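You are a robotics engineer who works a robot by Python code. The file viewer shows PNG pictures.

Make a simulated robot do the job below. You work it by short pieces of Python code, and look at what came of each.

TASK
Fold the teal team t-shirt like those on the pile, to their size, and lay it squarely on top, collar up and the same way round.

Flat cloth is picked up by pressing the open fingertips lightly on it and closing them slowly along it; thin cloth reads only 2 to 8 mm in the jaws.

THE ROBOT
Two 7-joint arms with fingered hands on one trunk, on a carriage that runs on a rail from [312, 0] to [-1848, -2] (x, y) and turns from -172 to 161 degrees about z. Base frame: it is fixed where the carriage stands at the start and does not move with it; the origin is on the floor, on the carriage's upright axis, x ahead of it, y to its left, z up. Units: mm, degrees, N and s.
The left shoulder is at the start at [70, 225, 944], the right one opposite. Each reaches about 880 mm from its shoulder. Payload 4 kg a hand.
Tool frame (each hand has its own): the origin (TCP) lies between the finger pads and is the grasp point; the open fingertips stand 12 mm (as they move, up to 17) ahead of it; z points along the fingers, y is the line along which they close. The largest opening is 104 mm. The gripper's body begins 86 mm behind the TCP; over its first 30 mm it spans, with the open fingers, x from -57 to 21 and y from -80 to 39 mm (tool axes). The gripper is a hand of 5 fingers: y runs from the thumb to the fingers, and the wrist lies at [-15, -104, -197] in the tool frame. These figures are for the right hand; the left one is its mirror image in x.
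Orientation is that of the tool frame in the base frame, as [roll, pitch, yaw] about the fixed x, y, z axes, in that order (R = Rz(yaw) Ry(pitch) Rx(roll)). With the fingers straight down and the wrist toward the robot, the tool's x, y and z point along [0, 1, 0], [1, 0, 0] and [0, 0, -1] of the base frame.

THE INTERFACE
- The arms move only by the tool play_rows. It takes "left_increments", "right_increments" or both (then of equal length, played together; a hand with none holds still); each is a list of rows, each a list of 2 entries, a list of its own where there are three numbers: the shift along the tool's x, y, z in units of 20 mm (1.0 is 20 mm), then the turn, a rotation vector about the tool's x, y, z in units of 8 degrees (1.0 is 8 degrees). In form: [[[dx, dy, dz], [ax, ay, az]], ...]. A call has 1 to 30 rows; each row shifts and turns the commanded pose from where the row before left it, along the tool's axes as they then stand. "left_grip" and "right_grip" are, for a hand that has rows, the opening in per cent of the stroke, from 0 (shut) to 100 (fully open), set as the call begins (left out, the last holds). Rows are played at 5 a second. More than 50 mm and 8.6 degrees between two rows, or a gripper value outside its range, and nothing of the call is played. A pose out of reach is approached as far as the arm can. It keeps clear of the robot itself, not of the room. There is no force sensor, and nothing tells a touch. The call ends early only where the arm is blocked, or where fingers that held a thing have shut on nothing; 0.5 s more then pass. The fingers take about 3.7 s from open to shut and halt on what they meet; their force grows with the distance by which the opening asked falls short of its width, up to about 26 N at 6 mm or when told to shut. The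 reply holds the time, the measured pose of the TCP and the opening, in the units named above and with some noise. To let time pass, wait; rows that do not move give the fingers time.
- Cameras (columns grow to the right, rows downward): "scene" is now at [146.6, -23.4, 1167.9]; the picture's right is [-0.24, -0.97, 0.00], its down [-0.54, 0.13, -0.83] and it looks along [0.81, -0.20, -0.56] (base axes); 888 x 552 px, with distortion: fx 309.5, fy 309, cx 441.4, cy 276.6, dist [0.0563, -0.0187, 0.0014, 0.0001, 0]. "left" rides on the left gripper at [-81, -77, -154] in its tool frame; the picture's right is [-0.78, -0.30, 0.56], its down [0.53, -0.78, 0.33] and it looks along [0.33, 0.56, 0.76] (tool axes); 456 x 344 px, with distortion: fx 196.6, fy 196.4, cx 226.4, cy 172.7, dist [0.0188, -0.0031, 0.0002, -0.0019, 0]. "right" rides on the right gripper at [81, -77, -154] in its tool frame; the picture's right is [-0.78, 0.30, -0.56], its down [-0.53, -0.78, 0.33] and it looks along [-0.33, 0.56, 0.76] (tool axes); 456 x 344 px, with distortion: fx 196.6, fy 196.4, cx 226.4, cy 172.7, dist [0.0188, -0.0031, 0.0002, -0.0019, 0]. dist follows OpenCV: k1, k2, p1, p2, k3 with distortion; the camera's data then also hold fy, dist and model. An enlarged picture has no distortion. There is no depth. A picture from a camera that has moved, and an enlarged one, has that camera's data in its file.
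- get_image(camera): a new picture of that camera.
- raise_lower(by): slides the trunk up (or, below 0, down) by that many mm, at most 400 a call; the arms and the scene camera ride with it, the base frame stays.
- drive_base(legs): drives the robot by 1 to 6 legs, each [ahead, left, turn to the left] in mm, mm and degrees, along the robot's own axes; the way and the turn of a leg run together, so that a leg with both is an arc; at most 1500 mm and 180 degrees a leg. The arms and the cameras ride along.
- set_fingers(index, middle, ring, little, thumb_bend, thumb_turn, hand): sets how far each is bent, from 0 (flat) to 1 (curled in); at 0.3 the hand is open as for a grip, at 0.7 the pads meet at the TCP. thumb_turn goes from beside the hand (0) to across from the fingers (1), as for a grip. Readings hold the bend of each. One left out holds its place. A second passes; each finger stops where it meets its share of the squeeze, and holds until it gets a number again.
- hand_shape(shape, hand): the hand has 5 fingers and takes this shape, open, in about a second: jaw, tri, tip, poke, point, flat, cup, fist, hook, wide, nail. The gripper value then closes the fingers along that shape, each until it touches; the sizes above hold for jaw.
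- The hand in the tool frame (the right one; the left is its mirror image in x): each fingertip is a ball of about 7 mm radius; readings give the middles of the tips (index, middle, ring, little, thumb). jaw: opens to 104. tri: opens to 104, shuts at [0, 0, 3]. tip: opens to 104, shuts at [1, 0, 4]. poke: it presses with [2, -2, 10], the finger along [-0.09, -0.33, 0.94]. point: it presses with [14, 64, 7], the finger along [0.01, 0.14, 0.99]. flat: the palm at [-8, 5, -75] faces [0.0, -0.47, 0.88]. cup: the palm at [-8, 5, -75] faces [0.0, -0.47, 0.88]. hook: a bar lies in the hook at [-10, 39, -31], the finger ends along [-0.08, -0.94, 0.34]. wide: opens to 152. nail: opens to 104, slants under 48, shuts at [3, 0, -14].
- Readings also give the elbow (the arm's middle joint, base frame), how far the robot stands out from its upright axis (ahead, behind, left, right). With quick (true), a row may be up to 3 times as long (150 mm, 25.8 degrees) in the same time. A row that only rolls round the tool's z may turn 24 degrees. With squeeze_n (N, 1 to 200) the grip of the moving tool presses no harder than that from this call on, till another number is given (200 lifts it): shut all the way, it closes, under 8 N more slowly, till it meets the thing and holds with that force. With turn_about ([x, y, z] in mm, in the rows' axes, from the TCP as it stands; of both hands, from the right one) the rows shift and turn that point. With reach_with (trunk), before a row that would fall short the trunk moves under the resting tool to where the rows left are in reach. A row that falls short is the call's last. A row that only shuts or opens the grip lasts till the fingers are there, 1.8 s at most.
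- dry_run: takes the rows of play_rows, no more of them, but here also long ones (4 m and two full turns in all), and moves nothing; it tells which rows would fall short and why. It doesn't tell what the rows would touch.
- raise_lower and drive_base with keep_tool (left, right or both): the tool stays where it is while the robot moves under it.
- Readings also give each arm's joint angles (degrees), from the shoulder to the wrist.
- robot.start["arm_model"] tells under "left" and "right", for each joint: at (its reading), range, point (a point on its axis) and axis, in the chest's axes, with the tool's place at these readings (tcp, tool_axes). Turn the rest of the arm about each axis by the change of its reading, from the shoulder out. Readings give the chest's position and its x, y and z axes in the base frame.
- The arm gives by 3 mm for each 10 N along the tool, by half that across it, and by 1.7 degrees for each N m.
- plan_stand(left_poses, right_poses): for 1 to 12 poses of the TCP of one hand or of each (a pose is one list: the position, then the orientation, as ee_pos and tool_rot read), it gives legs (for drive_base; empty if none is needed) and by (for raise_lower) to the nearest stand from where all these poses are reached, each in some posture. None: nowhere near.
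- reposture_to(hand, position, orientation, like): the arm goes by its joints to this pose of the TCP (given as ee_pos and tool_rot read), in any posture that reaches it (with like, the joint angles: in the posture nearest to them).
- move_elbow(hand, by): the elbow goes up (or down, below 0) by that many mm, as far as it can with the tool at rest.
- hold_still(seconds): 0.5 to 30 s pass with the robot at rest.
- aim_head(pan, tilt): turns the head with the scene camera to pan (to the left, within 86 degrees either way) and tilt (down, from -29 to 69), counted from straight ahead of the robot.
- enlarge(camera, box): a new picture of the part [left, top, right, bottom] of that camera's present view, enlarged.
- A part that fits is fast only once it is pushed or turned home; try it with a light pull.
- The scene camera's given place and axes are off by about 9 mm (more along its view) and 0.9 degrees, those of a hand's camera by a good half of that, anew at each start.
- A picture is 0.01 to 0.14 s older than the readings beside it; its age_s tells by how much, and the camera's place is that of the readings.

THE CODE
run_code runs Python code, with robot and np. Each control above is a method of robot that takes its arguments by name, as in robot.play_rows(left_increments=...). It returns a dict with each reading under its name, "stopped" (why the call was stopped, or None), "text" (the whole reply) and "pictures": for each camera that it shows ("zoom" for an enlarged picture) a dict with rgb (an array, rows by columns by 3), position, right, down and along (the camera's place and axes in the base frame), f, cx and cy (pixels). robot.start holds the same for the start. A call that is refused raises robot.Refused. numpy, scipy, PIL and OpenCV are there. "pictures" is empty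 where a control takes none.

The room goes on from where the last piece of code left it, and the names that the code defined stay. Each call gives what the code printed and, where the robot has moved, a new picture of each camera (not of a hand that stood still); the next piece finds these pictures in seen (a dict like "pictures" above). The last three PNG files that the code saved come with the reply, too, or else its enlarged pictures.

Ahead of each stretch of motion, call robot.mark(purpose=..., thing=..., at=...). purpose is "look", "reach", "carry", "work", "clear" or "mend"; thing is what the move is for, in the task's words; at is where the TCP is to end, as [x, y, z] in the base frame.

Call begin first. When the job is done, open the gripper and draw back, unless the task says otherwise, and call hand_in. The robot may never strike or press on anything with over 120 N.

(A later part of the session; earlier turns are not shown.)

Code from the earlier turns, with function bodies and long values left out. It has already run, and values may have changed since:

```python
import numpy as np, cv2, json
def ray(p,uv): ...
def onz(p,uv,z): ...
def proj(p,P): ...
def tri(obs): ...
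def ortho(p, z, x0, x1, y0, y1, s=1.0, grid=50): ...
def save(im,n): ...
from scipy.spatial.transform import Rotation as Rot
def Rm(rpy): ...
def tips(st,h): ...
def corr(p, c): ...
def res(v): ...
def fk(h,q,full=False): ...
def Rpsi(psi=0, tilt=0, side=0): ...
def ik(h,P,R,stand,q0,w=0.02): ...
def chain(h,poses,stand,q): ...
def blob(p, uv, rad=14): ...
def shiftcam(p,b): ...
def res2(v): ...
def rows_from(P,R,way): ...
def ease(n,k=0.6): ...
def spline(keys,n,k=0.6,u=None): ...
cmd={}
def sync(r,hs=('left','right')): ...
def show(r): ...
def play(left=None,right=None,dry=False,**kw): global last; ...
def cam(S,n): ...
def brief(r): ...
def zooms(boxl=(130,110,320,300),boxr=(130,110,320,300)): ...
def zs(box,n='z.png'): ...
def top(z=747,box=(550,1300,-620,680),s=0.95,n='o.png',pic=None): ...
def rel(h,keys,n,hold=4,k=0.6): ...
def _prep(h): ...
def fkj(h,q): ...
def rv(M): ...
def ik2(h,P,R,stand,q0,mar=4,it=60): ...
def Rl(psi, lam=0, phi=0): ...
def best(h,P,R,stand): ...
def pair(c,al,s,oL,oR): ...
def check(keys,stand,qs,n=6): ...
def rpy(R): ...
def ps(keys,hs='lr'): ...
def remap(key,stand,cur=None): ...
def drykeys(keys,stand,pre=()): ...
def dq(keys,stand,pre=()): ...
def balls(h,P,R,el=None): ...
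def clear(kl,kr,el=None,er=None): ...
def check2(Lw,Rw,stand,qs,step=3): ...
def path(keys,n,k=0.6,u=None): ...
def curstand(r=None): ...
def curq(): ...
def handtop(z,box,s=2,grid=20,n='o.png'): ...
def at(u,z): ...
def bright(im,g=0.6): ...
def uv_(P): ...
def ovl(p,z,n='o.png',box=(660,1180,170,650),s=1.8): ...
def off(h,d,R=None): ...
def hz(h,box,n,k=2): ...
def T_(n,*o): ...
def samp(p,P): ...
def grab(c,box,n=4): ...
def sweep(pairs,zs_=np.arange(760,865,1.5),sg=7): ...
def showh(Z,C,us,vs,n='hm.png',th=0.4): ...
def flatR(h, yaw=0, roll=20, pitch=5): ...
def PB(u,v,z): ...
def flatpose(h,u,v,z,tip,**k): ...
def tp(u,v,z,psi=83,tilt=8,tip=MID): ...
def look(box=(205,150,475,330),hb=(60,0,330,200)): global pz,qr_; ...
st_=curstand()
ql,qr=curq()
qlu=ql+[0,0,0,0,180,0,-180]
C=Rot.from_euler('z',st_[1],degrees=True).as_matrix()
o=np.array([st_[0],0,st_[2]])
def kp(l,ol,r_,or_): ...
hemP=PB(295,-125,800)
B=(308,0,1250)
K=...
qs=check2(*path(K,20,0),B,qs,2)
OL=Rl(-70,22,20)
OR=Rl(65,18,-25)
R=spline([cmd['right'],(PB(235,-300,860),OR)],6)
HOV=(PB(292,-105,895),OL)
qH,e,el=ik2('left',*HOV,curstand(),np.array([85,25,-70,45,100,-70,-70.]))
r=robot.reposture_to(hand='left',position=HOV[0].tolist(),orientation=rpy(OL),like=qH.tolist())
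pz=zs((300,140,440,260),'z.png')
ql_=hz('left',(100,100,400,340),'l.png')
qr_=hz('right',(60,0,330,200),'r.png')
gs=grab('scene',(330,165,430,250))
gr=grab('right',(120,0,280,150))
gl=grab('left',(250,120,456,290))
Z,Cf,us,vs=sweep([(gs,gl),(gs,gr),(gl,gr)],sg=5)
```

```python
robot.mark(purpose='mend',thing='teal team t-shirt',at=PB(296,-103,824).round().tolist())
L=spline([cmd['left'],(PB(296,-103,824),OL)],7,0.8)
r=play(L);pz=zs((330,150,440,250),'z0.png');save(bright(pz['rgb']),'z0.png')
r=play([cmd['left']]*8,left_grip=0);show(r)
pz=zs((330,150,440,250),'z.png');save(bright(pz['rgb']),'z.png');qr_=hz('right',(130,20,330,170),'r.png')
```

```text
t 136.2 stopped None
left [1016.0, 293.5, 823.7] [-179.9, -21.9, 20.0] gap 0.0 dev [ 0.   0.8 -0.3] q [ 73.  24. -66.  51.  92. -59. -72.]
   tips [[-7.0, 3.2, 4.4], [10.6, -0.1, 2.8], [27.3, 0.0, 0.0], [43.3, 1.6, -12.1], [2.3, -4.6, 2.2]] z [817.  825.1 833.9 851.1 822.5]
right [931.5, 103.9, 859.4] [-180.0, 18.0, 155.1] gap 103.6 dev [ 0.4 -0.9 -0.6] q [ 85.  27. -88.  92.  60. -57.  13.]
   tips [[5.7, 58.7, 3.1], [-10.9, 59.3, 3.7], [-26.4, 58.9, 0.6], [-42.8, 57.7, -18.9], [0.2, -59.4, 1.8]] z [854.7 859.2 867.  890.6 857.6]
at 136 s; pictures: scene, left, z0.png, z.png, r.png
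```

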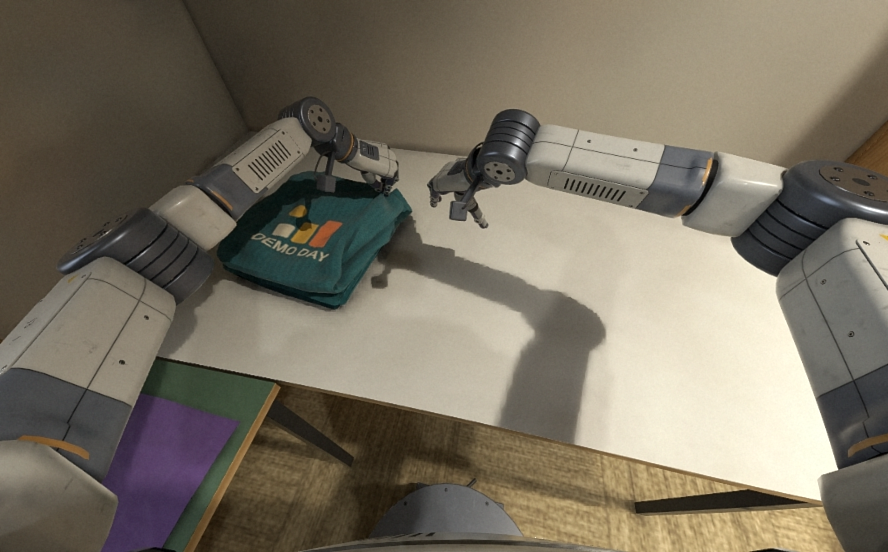

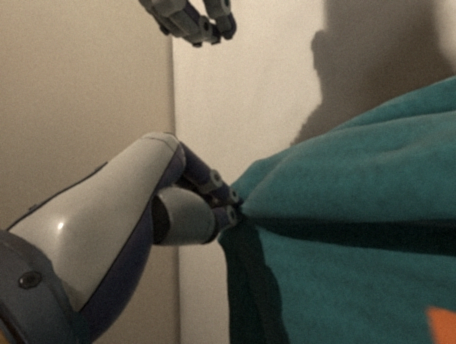

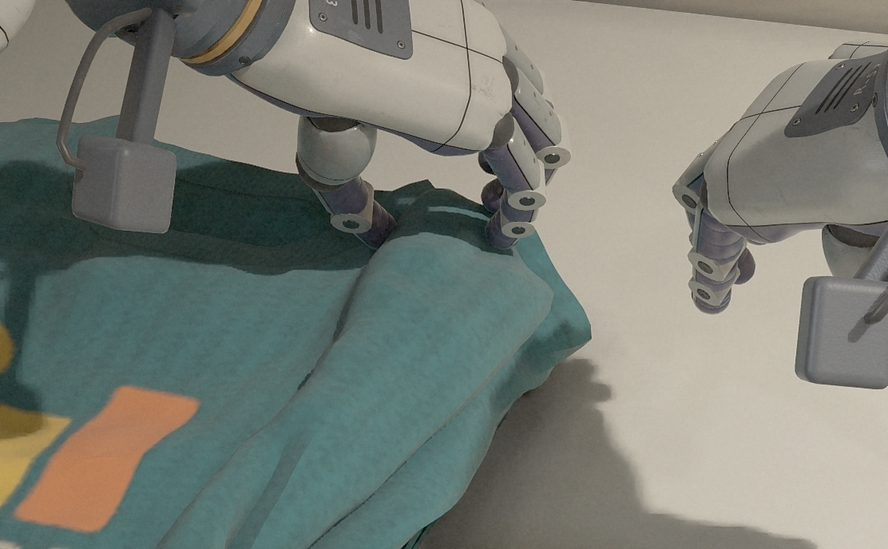

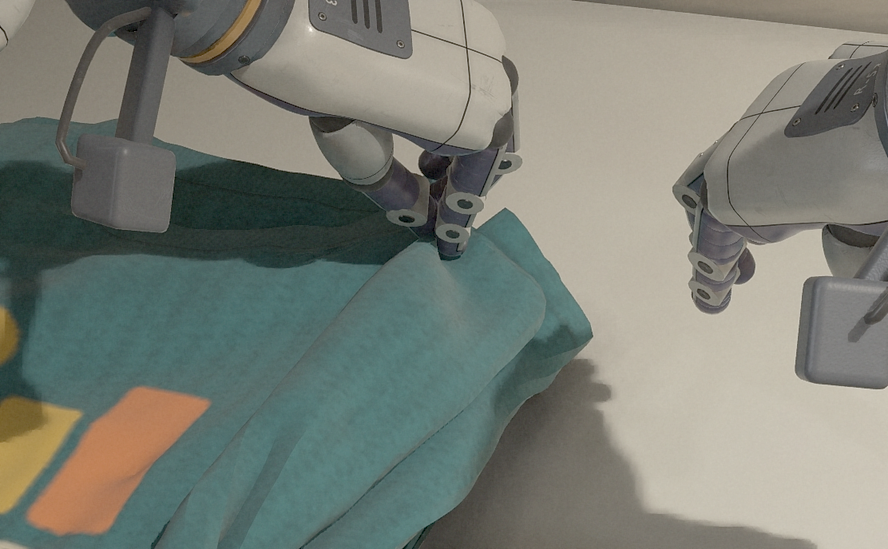

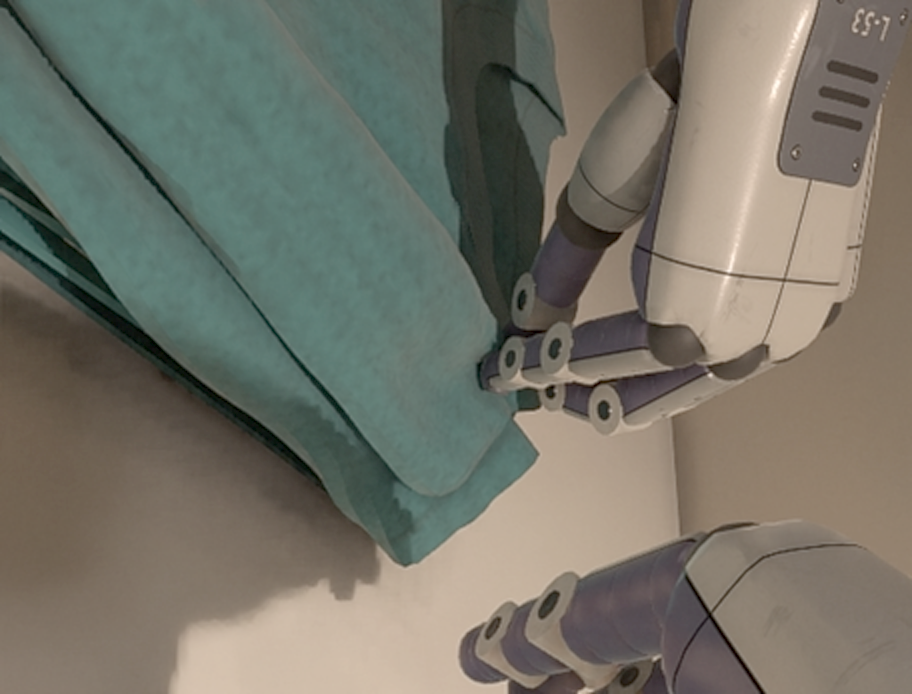

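```python
robot.mark(purpose='mend',thing='teal team t-shirt',at=PB(275,10,950).round().tolist())
L=spline([cmd['left'],(PB(293,-85,865),OL),(PB(275,10,950),Rl(-62,26,20))],13,0.6)
d=play(L,dry=True);r=play(L);show(r)
pz=zs((205,110,475,320),'z.png');save(bright(pz['rgb']),'z.png');qr_=hz('right',(20,0,330,200),'r.png')
```

```text
every row is in reach
left fingertips at the last pose, as now bent (base frame): [[1007.0, 403.0, 943.0], [1019.0, 414.0, 952.0], [1031.0, 420.0, 962.0], [1039.0, 423.0, 979.0], [1010.0, 413.0, 947.0]]
t 139.3 stopped None
left [1008.5, 408.3, 949.7] [176.1, -25.7, 29.0] gap 0.0 dev [-0.6  0.9 -0.3] q [ 83.  34. -62.  51.  96. -65. -72.]
   tips [[-7.0, 3.2, 4.4], [10.6, -0.1, 2.8], [27.3, 0.0, 0.0], [43.3, 1.6, -12.1], [0.9, -3.9, 2.6]] z [942.9 951.8 961.5 979.5 947.5]
right [931.6, 103.8, 859.3] [-180.0, 17.9, 155.1] gap 103.6 dev [ 0.5 -1.  -0.7] q [ 85.  27. -88.  92.  60. -57.  13.]
   tips [[5.7, 58.7, 3.1], [-10.9, 59.3, 3.7], [-26.4, 58.9, 0.6], [-42.8, 57.7, -18.9], [0.2, -59.4, 1.8]] z [854.6 859.1 866.8 890.4 857.5]
at 139 s; pictures: scene, left, z.png, r.png
```

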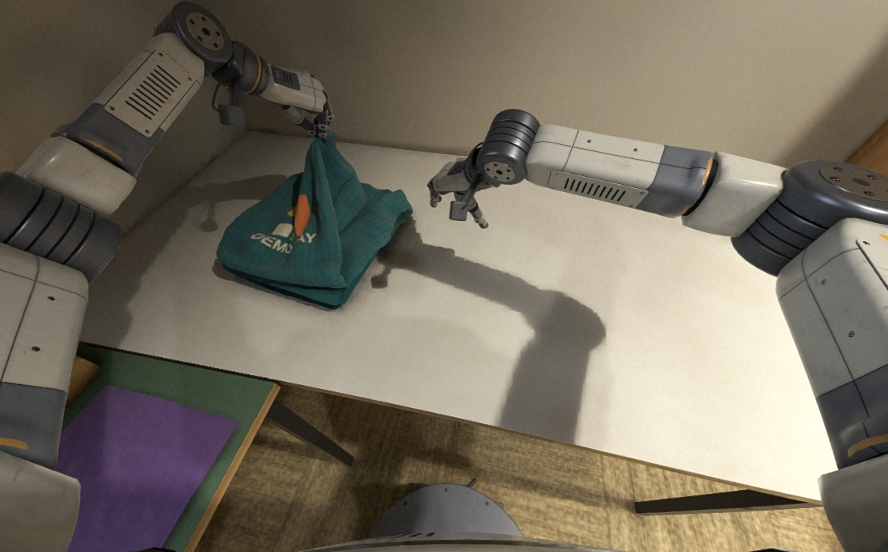

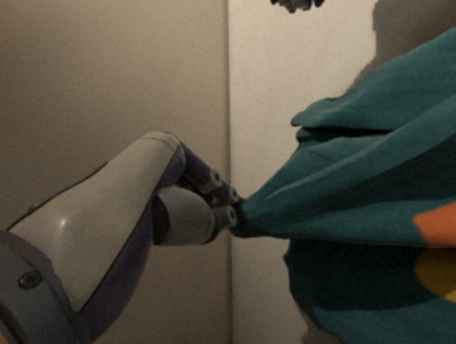

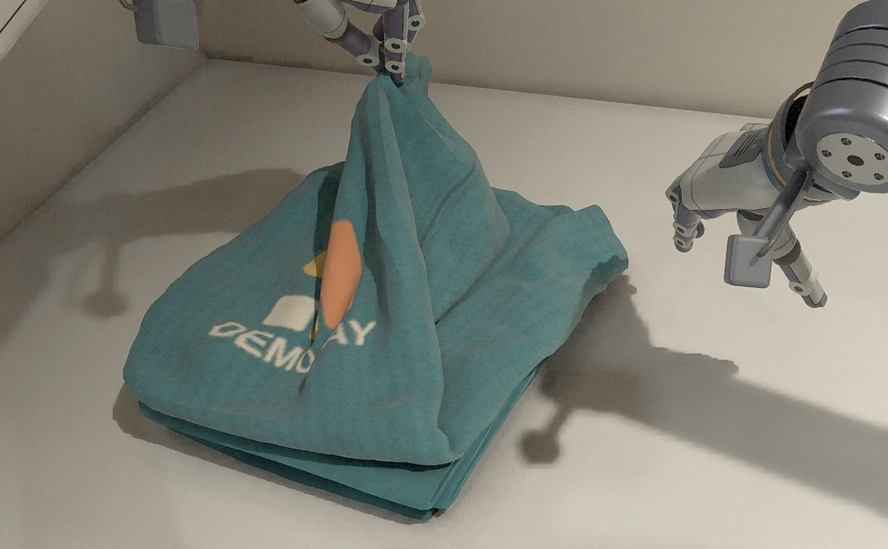

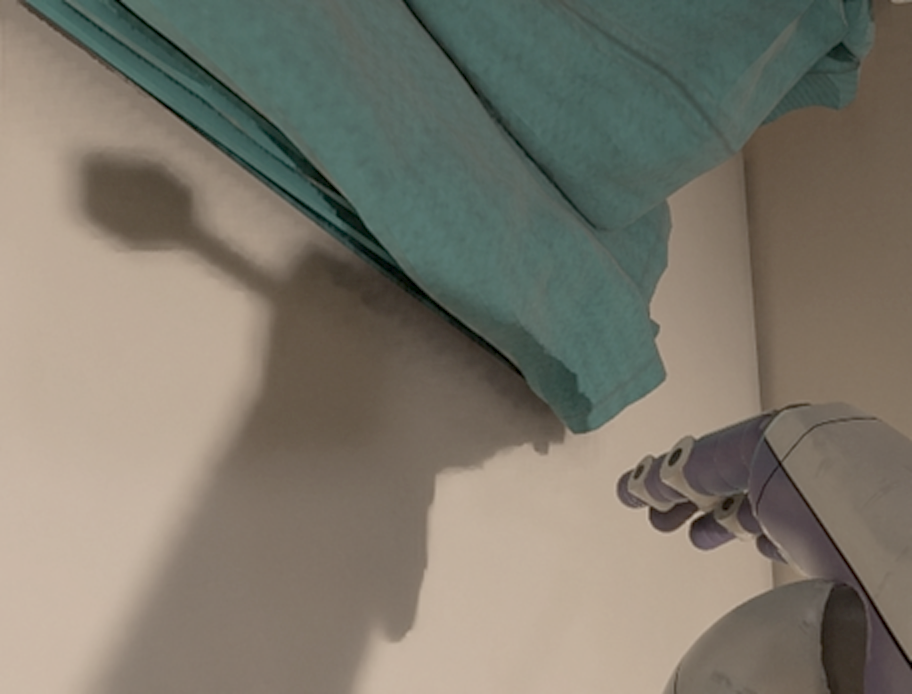

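```python
T_('hem tip',(pz,(597,205)),(qr_,(665,375)))
T_('hem outer',(pz,(628,262)),(qr_,(585,432)))
T_('flap edge',(pz,(562,204)),(qr_,(659,330)))
robot.mark(purpose='mend',thing='teal team t-shirt',at=PB(296,-125,850).round().tolist())
OR=Rl(65,20,-25)
L=spline([cmd['left'],(PB(250,75,1015),Rl(-55,26,20))],12,0.7)
R=spline([cmd['right'],(PB(275,-200,875),OR),(PB(296,-128,852),OR)],12,0.7)
q_=check2(L,R,curstand(),curq(),4);d=play(L,R,dry=True)
r=play(L,R,right_grip=32);show(r)
pz=zs((250,110,460,280),'z.png');save(bright(pz['rgb']),'z.png');qr_=hz('right',(20,20,330,300),'r.png')
```

```text
hem tip [1041.1  261.2  813.5] [ 325. -131.  814.] [1.3, 1.3]
hem outer [1018.7  229.2  771.7] [ 307. -166.  772.] [2.5, 2.5]
flap edge [1049.   298.7  804. ] [328. -93. 804.] [1.8, 1.8]
0 [1008.  410.  953.] [935. 111. 863.] e 0 0 clear 195 [ 83.  35. -62.  51.  97. -65. -72.] [ 85.  26. -88.  91.  60. -57.  13.]
4 [1003.  434.  975.] [967. 168. 874.] e 0 0 clear 161 [ 85.  36. -62.  50.  97. -66. -72.] [ 87.  15. -88.  76.  62. -56.   8.]
8 [ 995.  463. 1003.] [1001.  238.  867.] e 0 0 clear 131 [ 87.  37. -61.  47.  98. -68. -71.] [ 86.  -1. -87.  51.  66. -52.  -2.]
11 [ 992.  475. 1015.] [1013.  268.  852.] e 0 0 clear 128 [ 89.  38. -60.  46.  98. -69. -72.] [ 85. -11. -86.  34.  69. -49. -10.]
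every row is in reach
left fingertips at the last pose, as now bent (base frame): [[990.0, 470.0, 1008.0], [1001.0, 483.0, 1016.0], [1012.0, 491.0, 1026.0], [1019.0, 496.0, 1044.0], [992.0, 480.0, 1012.0]]
right fingertips at the last pose, as now bent (base frame): [[1033.0, 322.0, 845.0], [1048.0, 315.0, 850.0], [1060.0, 310.0, 860.0], [1067.0, 304.0, 883.0], [988.0, 213.0, 849.0]]
t 142.5 stopped None
left [991.5, 475.7, 1014.9] [173.1, -24.9, 36.3] gap 0.0 dev [-0.9  0.7 -0.1] q [ 88.  38. -59.  46.  97. -70. -72.]
   tips [[-7.0, 3.2, 4.4], [10.6, -0.1, 2.8], [27.3, 0.0, 0.0], [43.3, 1.6, -12.1], [0.9, -3.9, 2.6]] z [1008.3 1016.8 1026.4 1044.2 1012.5]
right [1012.3, 266.4, 850.6] [-179.9, 19.9, 155.1] gap 32.4 dev [-0.6 -1.5 -1.4] q [ 84. -10. -85.  35.  68. -50. -10.]
   tips [[6.0, 24.4, 4.0], [-11.0, 24.6, 3.6], [-27.9, 24.3, -0.6], [-43.7, 25.4, -12.1], [0.1, -25.2, 3.4]] z [844.8 850.9 860.6 876.8 847.4]
at 143 s; pictures: scene, right, left, z.png, r.png
```

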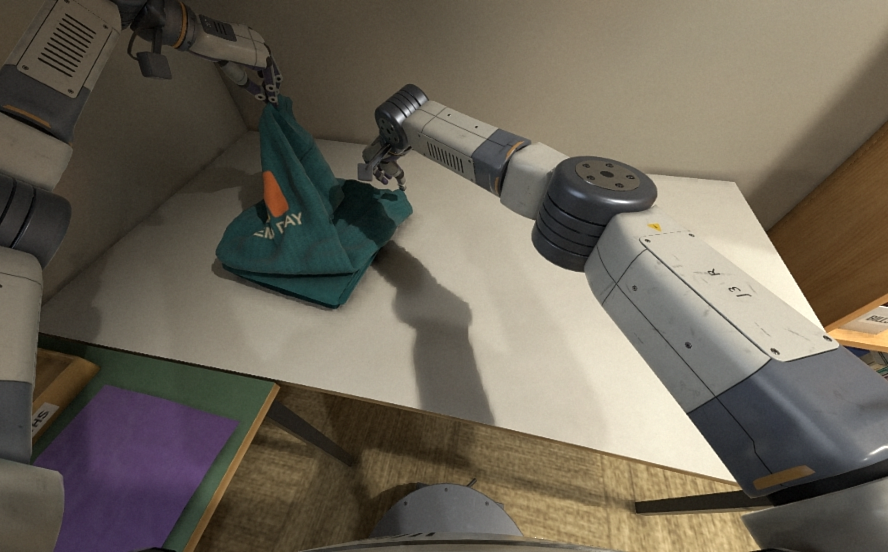

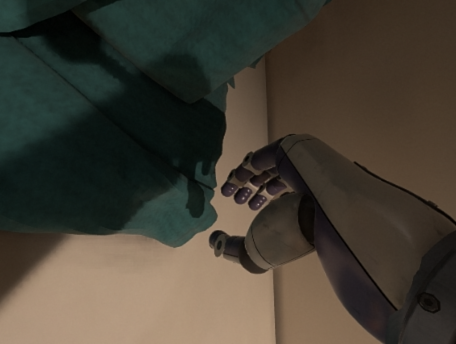

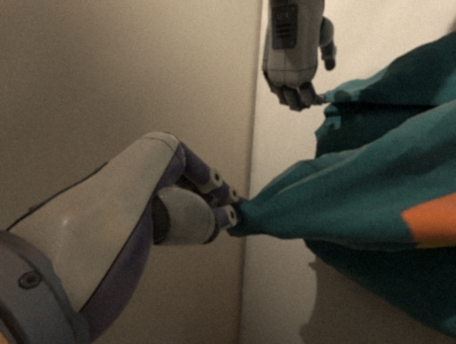

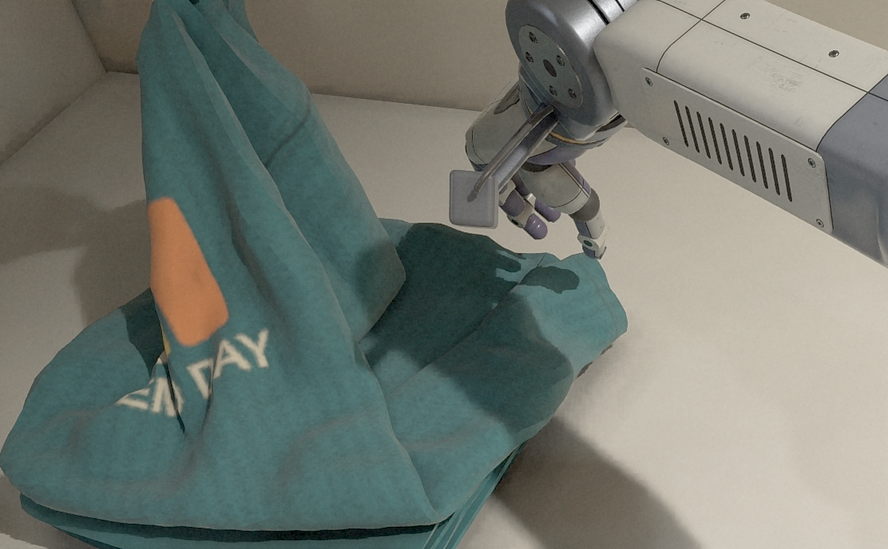

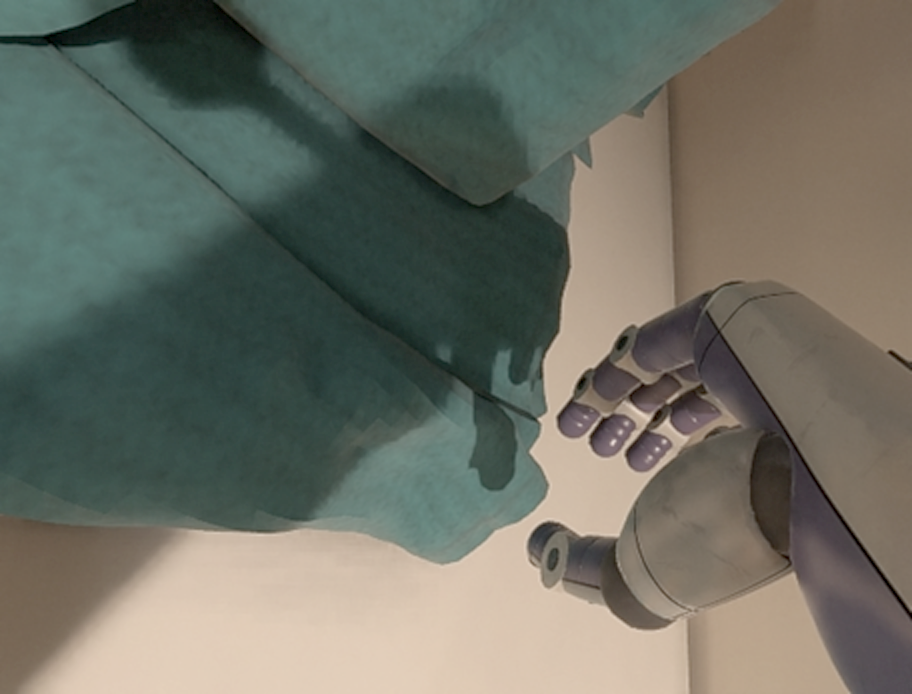

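```python
T_('sleeve corner',(pz,(405,274)),(qr_,(483,205)))
T_('flap far',(pz,(546,257)),(qr_,(540,420)))
T_('hem tip',(pz,(598,257)),(qr_,(547,490)))
T_('hem outer',(pz,(626,328)),(qr_,(443,563)))
print(uv_(onz(qr_,[(50,45),(250,215),(400,345)],797)).tolist())
print(uv_(onz(pz,[(365,410),(430,360),(490,310)],797)).tolist())
im=bright(ortho(cam(seen,'right'),797,820,1120,200,500,s=2.6,grid=20));save(im,'o.png')
qr_=hz('right',(0,0,456,344),'r.png')
```

```text
sleeve corner [1000.1  393.2  804.7] [268.  -5. 805.] [1.4, 1.4]
flap far [1059.6  302.5  791.4] [338. -88. 791.] [2.7, 2.7]
hem tip [1075.4  266.3  784.9] [ 358. -122.  785.] [2.3, 2.3]
hem outer [1026.8  231.   760.7] [ 314. -163.  761.] [3.8, 3.8]
[[134.0, -49.0, 797.0], [187.0, -65.0, 797.0], [249.0, -84.0, 797.0]]
[[139.0, -47.0, 797.0], [196.0, -65.0, 797.0], [258.0, -80.0, 797.0]]
at 143 s; pictures: o.png, r.png
```

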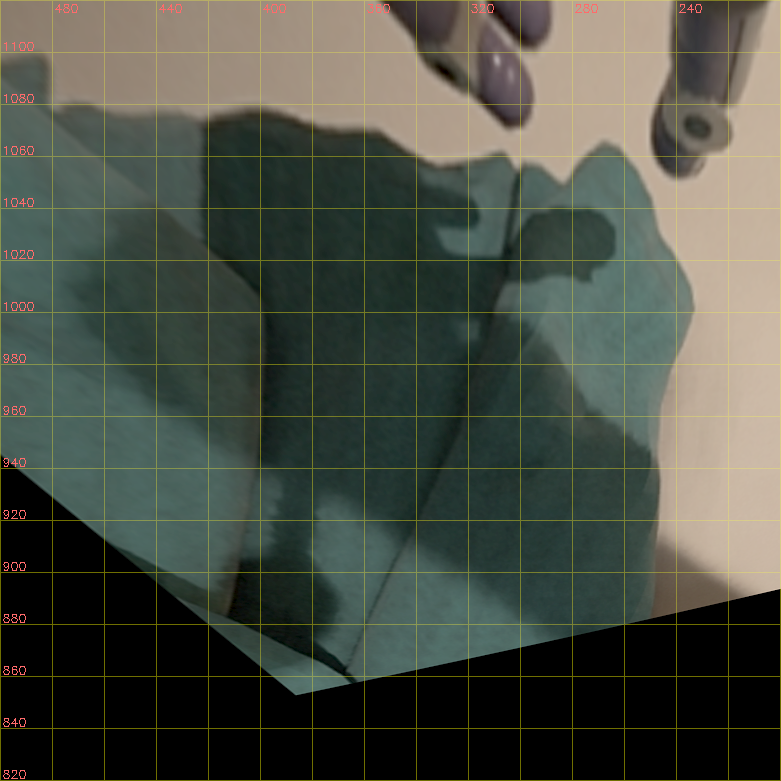

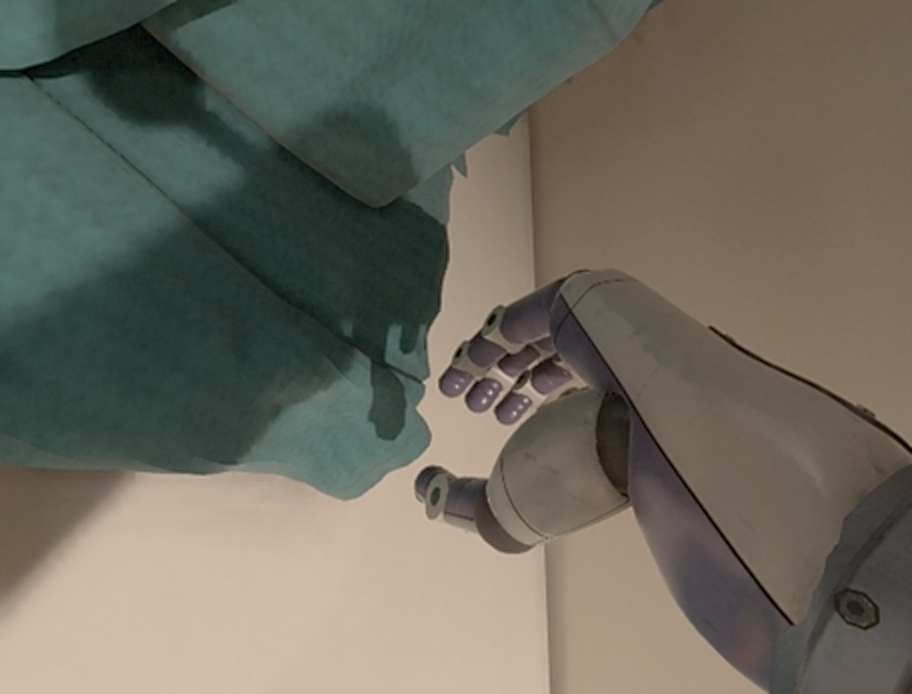

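```python
robot.mark(purpose='mend',thing='teal team t-shirt',at=PB(305,-68,806).round().tolist())
R=spline([cmd['right'],(PB(304,-122,808),OR)],5,0.8)
R2=spline([R[-1],(PB(305,-100,818),OR),(PB(307,-64,810),OR)],8,0.6)
d=play(None,R+R2,dry=True)
```

```text
right hand would fall short: row 7, 8, 9, 10, 11, 12, 13 (row 7: the arm is stretched; short by 5.0 mm and 0.0 degrees; no clear posture reaches the last pose from here; with reach_with the robot looks for a place from which the rows are in reach)
right fingertips at the last pose, as now bent (base frame): [[1038.0, 352.0, 803.0], [1052.0, 346.0, 808.0], [1064.0, 340.0, 818.0], [1075.0, 337.0, 834.0], [1022.0, 306.0, 806.0]]
at 143 s; pictures: scene
```

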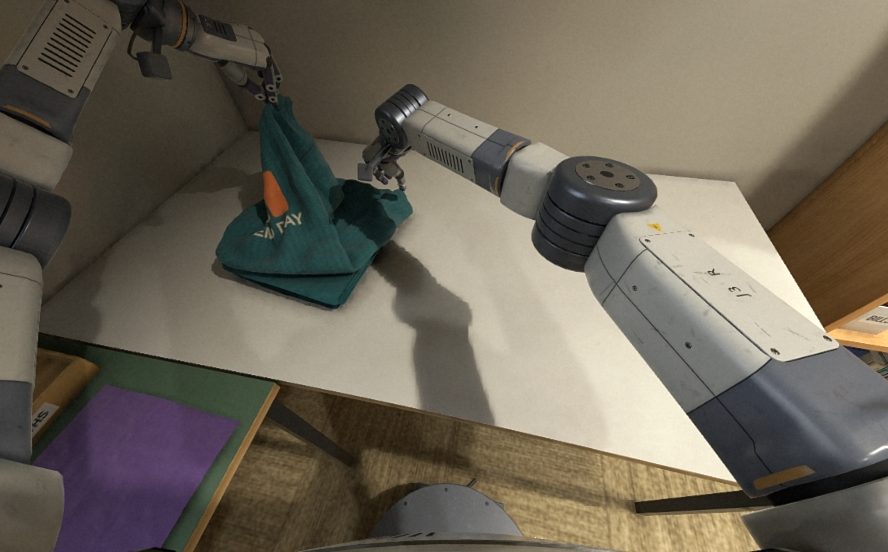

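```python
OR2=Rl(60,33,8)
R2=spline([R[-1],(PB(305,-100,818),Rl(63,27,-5)),(PB(306,-64,811),OR2)],8,0.6)
d=play(None,R+R2,dry=True)
if 'every row' in d['text']:
    r=play(None,R);r=play(None,[cmd['right']]*7,right_grip=0);print(r['right_fingertips'])
    qr_=hz('right',(100,100,330,300),'r0.png')
    r=play(None,R2);show(r)
    pz=zs((250,110,460,280),'z.png');save(bright(pz['rgb']),'z.png');qr_=hz('right',(0,0,456,344),'r.png')
```

```text
every row is in reach
right fingertips at the last pose, as now bent (base frame): [[1037.0, 353.0, 811.0], [1050.0, 344.0, 819.0], [1060.0, 336.0, 829.0], [1066.0, 328.0, 847.0], [1022.0, 308.0, 799.0]]
[[6.9, 3.9, 4.5], [-9.1, -2.8, 2.0], [-27.0, -0.5, -0.2], [-43.1, 2.1, -12.0], [-0.8, -3.5, 2.2]]
t 150.4 stopped None
left [991.6, 475.4, 1014.9] [173.1, -24.9, 36.3] gap 0.0 dev [-0.8  0.4 -0.1] q [ 88.  38. -59.  46.  97. -70. -72.]
   tips [[-7.0, 3.2, 4.4], [10.6, -0.1, 2.8], [27.3, 0.0, 0.0], [43.3, 1.6, -12.1], [0.9, -3.9, 2.6]] z [1008.3 1016.8 1026.4 1044.2 1012.5]
right [1029.8, 328.4, 809.6] [158.2, 25.5, 145.2] gap 0.0 dev [-0.9 -1.8 -1.4] q [ 77. -15. -93.  30.  43. -24.  17.]
   tips [[6.9, 3.9, 4.5], [-9.1, -2.8, 2.0], [-27.0, -0.5, -0.2], [-43.1, 2.1, -12.0], [0.3, -3.9, 2.8]] z [804.2 810.9 821.2 838.9 805.8]
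at 151 s; pictures: scene, right, r0.png, z.png, r.png
```

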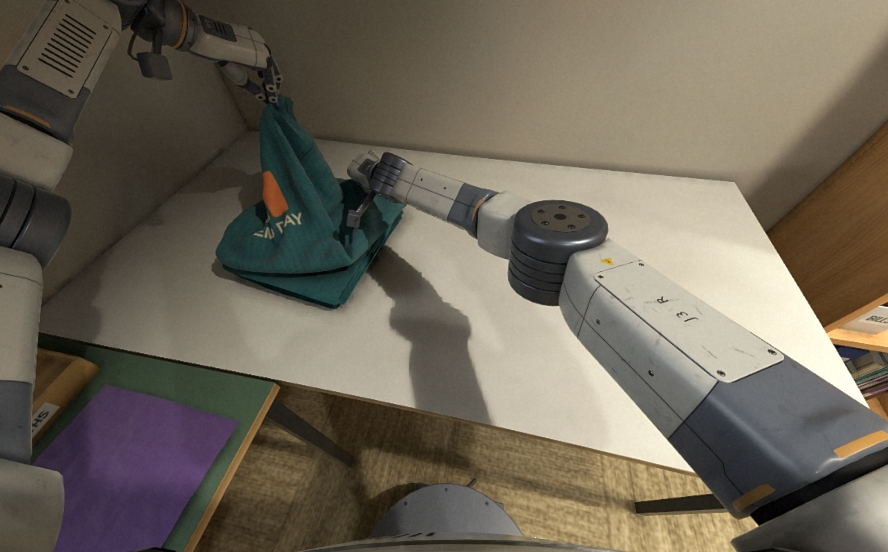

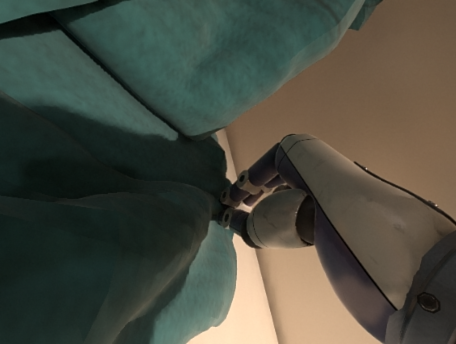

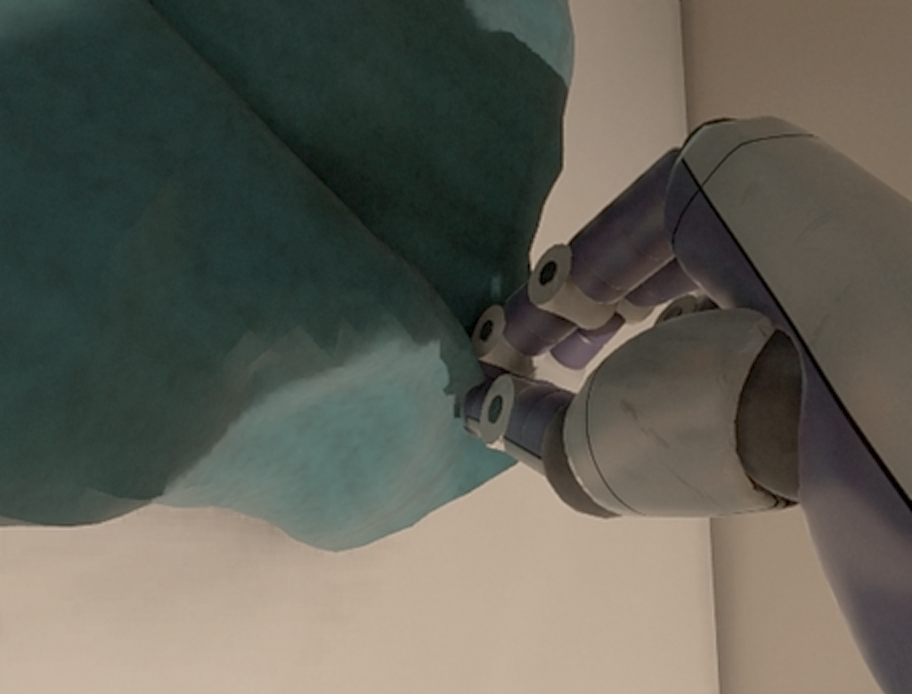

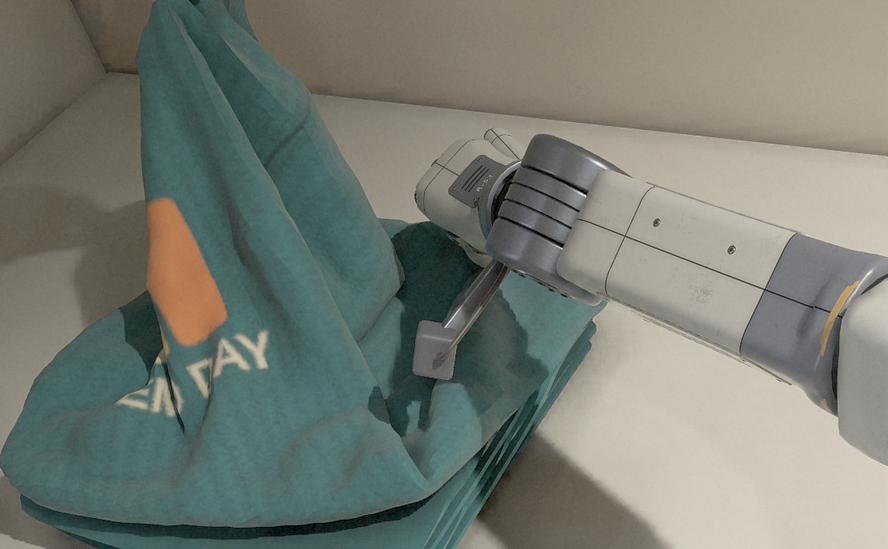

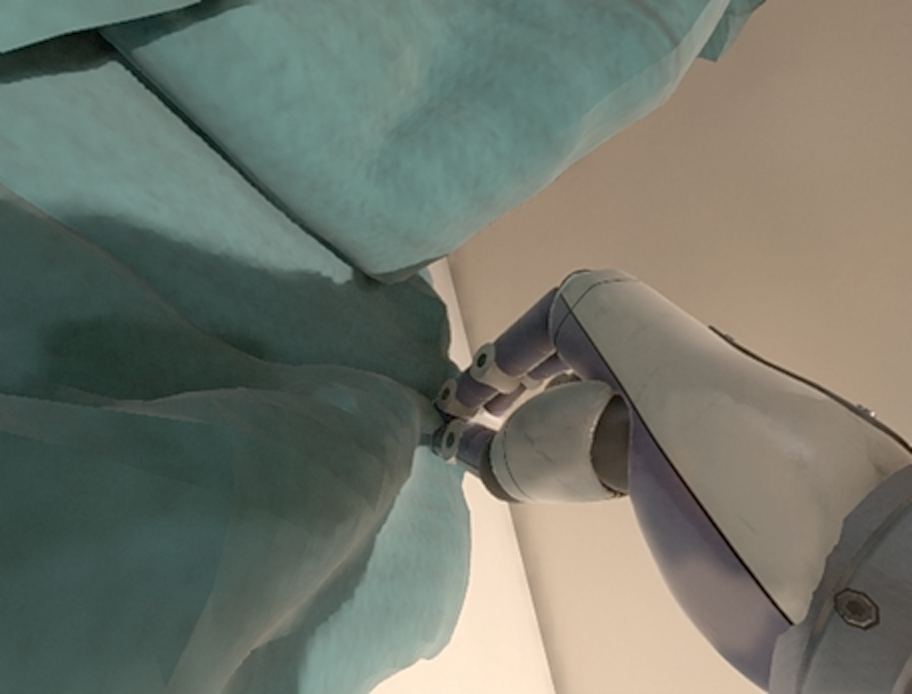

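```python
robot.mark(purpose='mend',thing='teal team t-shirt',at=PB(285,-165,860).round().tolist())
a=(PB(306,-60,817),OR2)
R=spline([cmd['right'],a],4,0)+spline([a,(PB(302,-75,845),Rl(61,30,4)),(PB(285,-165,862),OR)],8,0.6)
r=play(None,R,right_grip=32);show(r)
pz=zs((250,110,460,310),'z.png');save(bright(pz['rgb']),'z.png');qr_=hz('right',(0,0,456,344),'r.png')
```

```text
t 153.8 stopped None
left [991.6, 475.7, 1014.6] [173.1, -24.9, 36.3] gap 0.0 dev [-0.8  0.7 -0.4] q [ 88.  38. -59.  46.  97. -70. -72.]
   tips [[-7.0, 3.2, 4.4], [10.6, -0.1, 2.8], [27.3, 0.0, 0.0], [43.3, 1.6, -12.1], [0.9, -3.9, 2.6]] z [1008.  1016.5 1026.1 1043.9 1012.2]
right [997.8, 231.3, 860.8] [-179.8, 20.1, 155.0] gap 34.8 dev [ 0.4 -1.2 -1.2] q [ 86.   0. -89.  54.  66. -52.   0.]
   tips [[5.2, 23.7, 3.7], [-10.6, 24.4, 4.3], [-27.0, 24.0, -0.2], [-42.2, 26.0, -12.2], [0.3, -24.5, 2.8]] z [855.5 860.3 870.2 886.7 858.1]
at 154 s; pictures: scene, right, z.png, r.png
```

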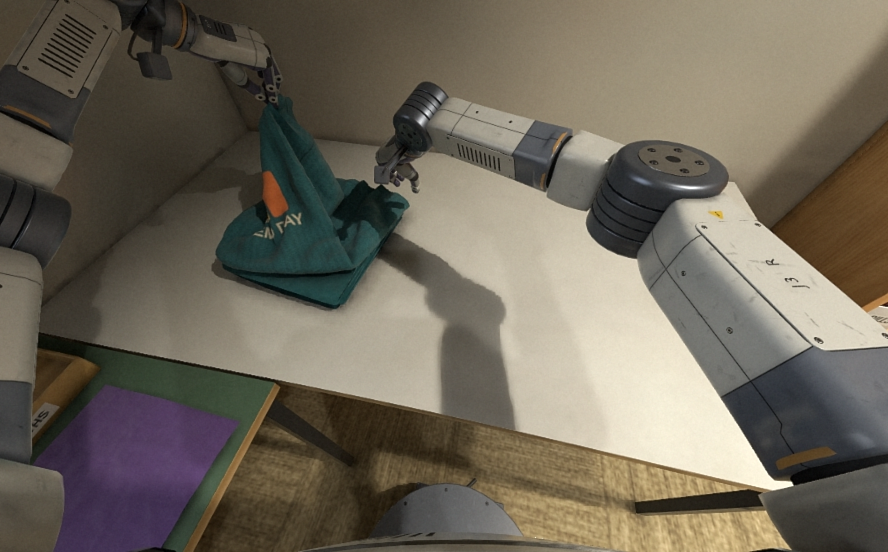

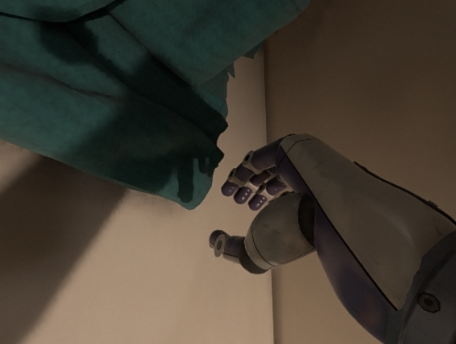

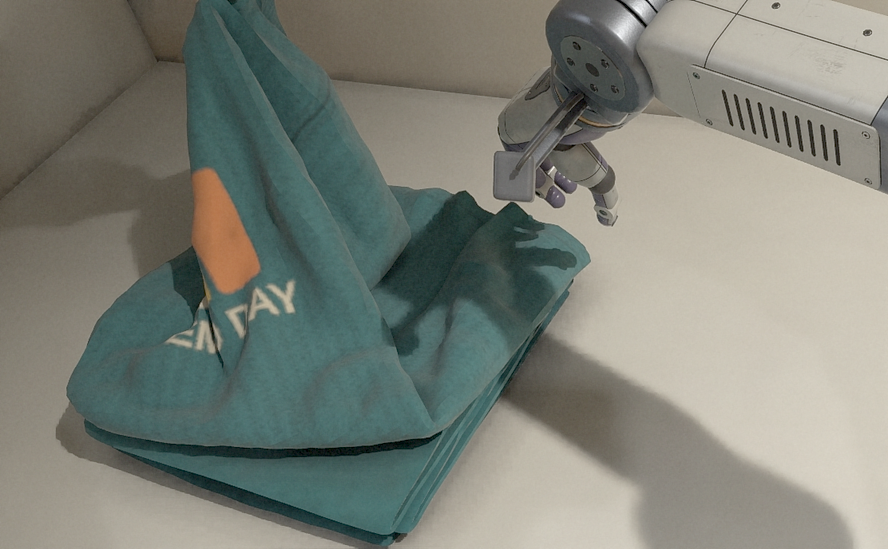

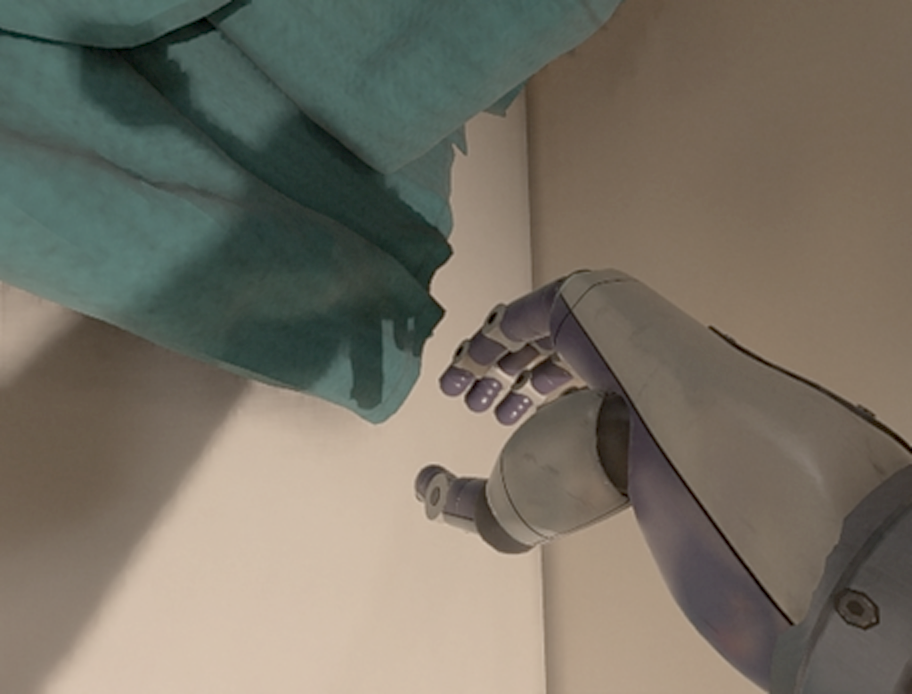

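```python
T_('hem outer',(pz,(590,260)),(qr_,(378,422)))
T_('hem mid',(pz,(555,225)),(qr_,(421,365)))
T_('ridge2',(pz,(513,202)),(qr_,(444,312)))
T_('ridge1',(pz,(465,190)),(qr_,(452,252)))
for z in (785,795): print(uv_(onz(qr_,[(378,422),(250,380),(100,320),(0,283)],z)).tolist())
```

```text
hem outer [1038.   242.1  769.1] [ 324. -150.  769.] [1.7, 1.7]
hem mid [1083.4  290.   766. ] [363. -97. 766.] [0.7, 0.7]
ridge2 [1141.2  356.6  741.5] [412. -24. 742.] [0.8, 0.8]
ridge1 [1052.   358.6  817.9] [324. -33. 818.] [1.3, 1.3]
[[312.0, -155.0, 785.0], [228.0, -152.0, 785.0], [168.0, -146.0, 785.0], [142.0, -144.0, 785.0]]
[[303.0, -157.0, 795.0], [224.0, -154.0, 795.0], [167.0, -149.0, 795.0], [142.0, -147.0, 795.0]]
at 154 s; pictures: none, as the robot has not moved
```

```python
robot.mark(purpose='mend',thing='teal team t-shirt',at=PB(298,-133,800).round().tolist())
OR3=Rl(63,27,5)
R=spline([cmd['right'],(PB(296,-142,830),OR3),(PB(298,-135,800),OR3)],8,0.8)
d=play(None,R,dry=True);r=play(None,R);print(uv_(tips(r,'right')),np.array(r['right_ee_pos'])-cmd['right'][0])
qr_=hz('right',(100,100,330,300),'r0.png')
R=spline([cmd['right'],(PB(298,-128,801),OR3)],7,0)
r=play(None,R,right_grip=0);show(r);qr_=hz('right',(100,100,330,300),'r.png')
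```

```text
every row is in reach
right fingertips at the last pose, as now bent (base frame): [[1020.0, 284.0, 798.0], [1034.0, 276.0, 805.0], [1045.0, 268.0, 815.0], [1052.0, 263.0, 832.0], [1005.0, 238.0, 790.0]]
[[ 301. -112.  799.]
 [ 315. -117.  805.]
 [ 327. -123.  815.]
 [ 335. -128.  832.]
 [ 292. -158.  791.]] [-0.62871813 -0.80194832 -1.        ]
t 157.7 stopped None
left [991.6, 475.7, 1014.7] [173.1, -24.9, 36.3] gap 0.0 dev [-0.8  0.7 -0.3] q [ 88.  38. -59.  46.  97. -70. -72.]
   tips [[-7.0, 3.2, 4.4], [10.6, -0.1, 2.8], [27.3, 0.0, 0.0], [43.3, 1.6, -12.1], [0.9, -3.9, 2.6]] z [1008.1 1016.6 1026.2 1044.  1012.3]
right [1014.3, 266.8, 799.5] [164.9, 22.7, 149.9] gap 0.0 dev [-0.6 -0.8 -1.5] q [ 78.  -1. -92.  51.  47. -32.  14.]
   tips [[6.0, 2.2, 3.6], [-11.3, -0.1, 4.7], [-27.5, 1.9, -0.7], [-42.8, 2.3, -11.5], [0.6, -8.2, 3.6]] z [794.5 799.7 811.2 826.8 794.1]
at 158 s; pictures: scene, right, r0.png, r.png
```

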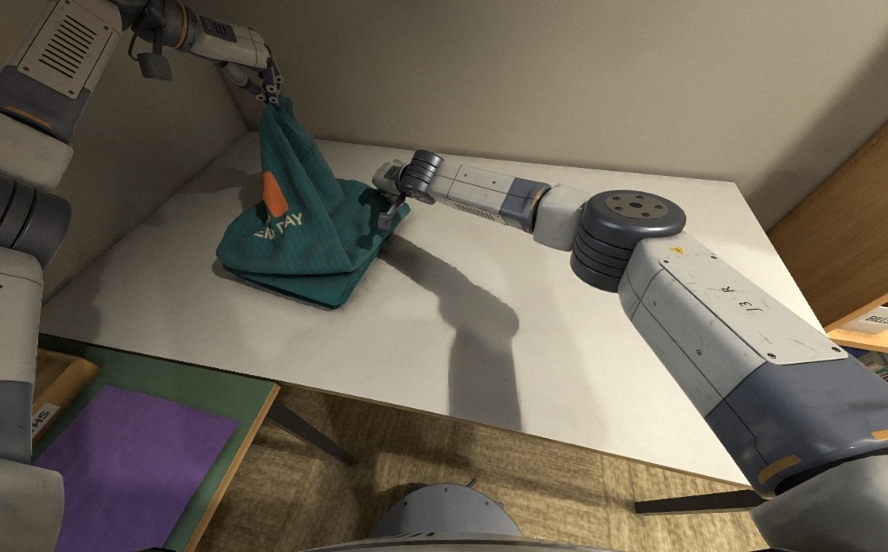

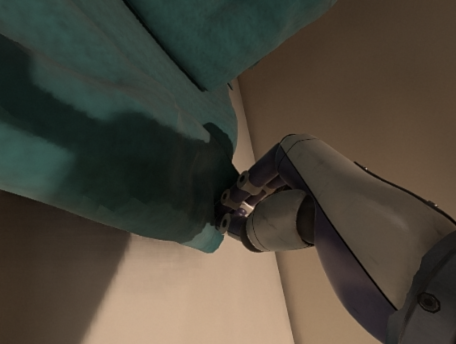

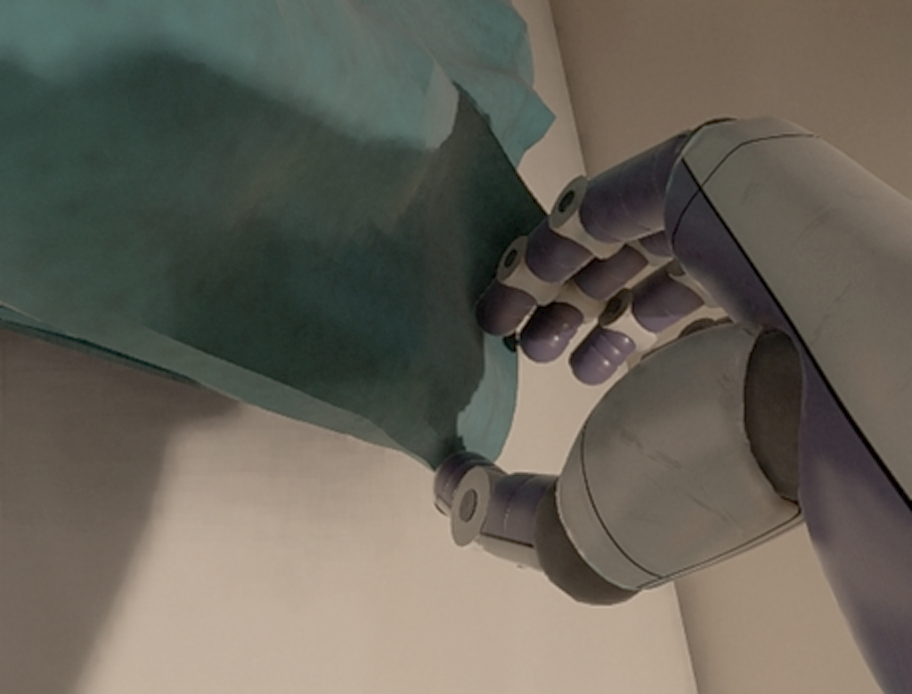

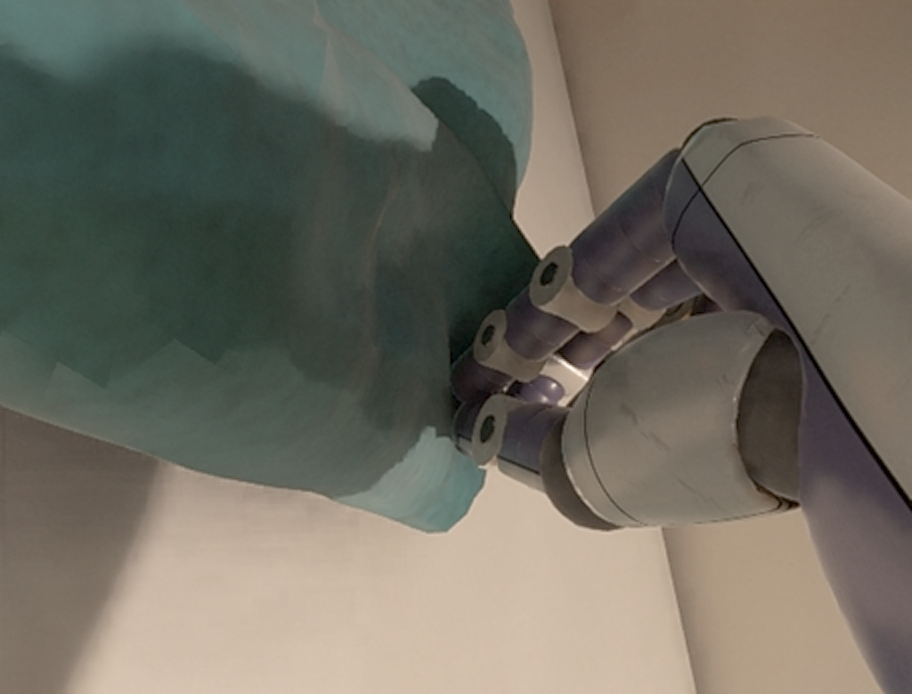

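```python
R=spline([cmd['right'],(PB(296,-135,850),OR3)],6,0.6)
r=play(None,R);show(r);qr_=hz('right',(60,60,330,330),'r.png');pz=zs((300,130,460,260),'z.png');save(bright(pz['rgb']),'z.png')
```

```text
t 159.5 stopped None
left [991.6, 475.8, 1014.6] [173.1, -24.9, 36.3] gap 0.0 dev [-0.8  0.8 -0.4] q [ 88.  38. -59.  46.  97. -70. -72.]
   tips [[-7.0, 3.2, 4.4], [10.6, -0.1, 2.8], [27.3, 0.0, 0.0], [43.3, 1.6, -12.1], [0.9, -3.9, 2.6]] z [1008.  1016.5 1026.1 1043.9 1012.2]
right [1012.6, 260.0, 848.3] [164.9, 22.7, 149.9] gap 0.0 dev [ 0.6 -0.9 -1.7] q [ 82.   2. -90.  57.  50. -37.  13.]
   tips [[7.6, 5.9, 5.4], [-11.0, 2.6, 3.5], [-26.8, 4.1, -0.5], [-41.6, 5.8, -12.3], [-1.0, -3.9, 1.9]] z [842.  850.1 860.1 876.7 846.1]
at 160 s; pictures: scene, right, r.png, z.png
```

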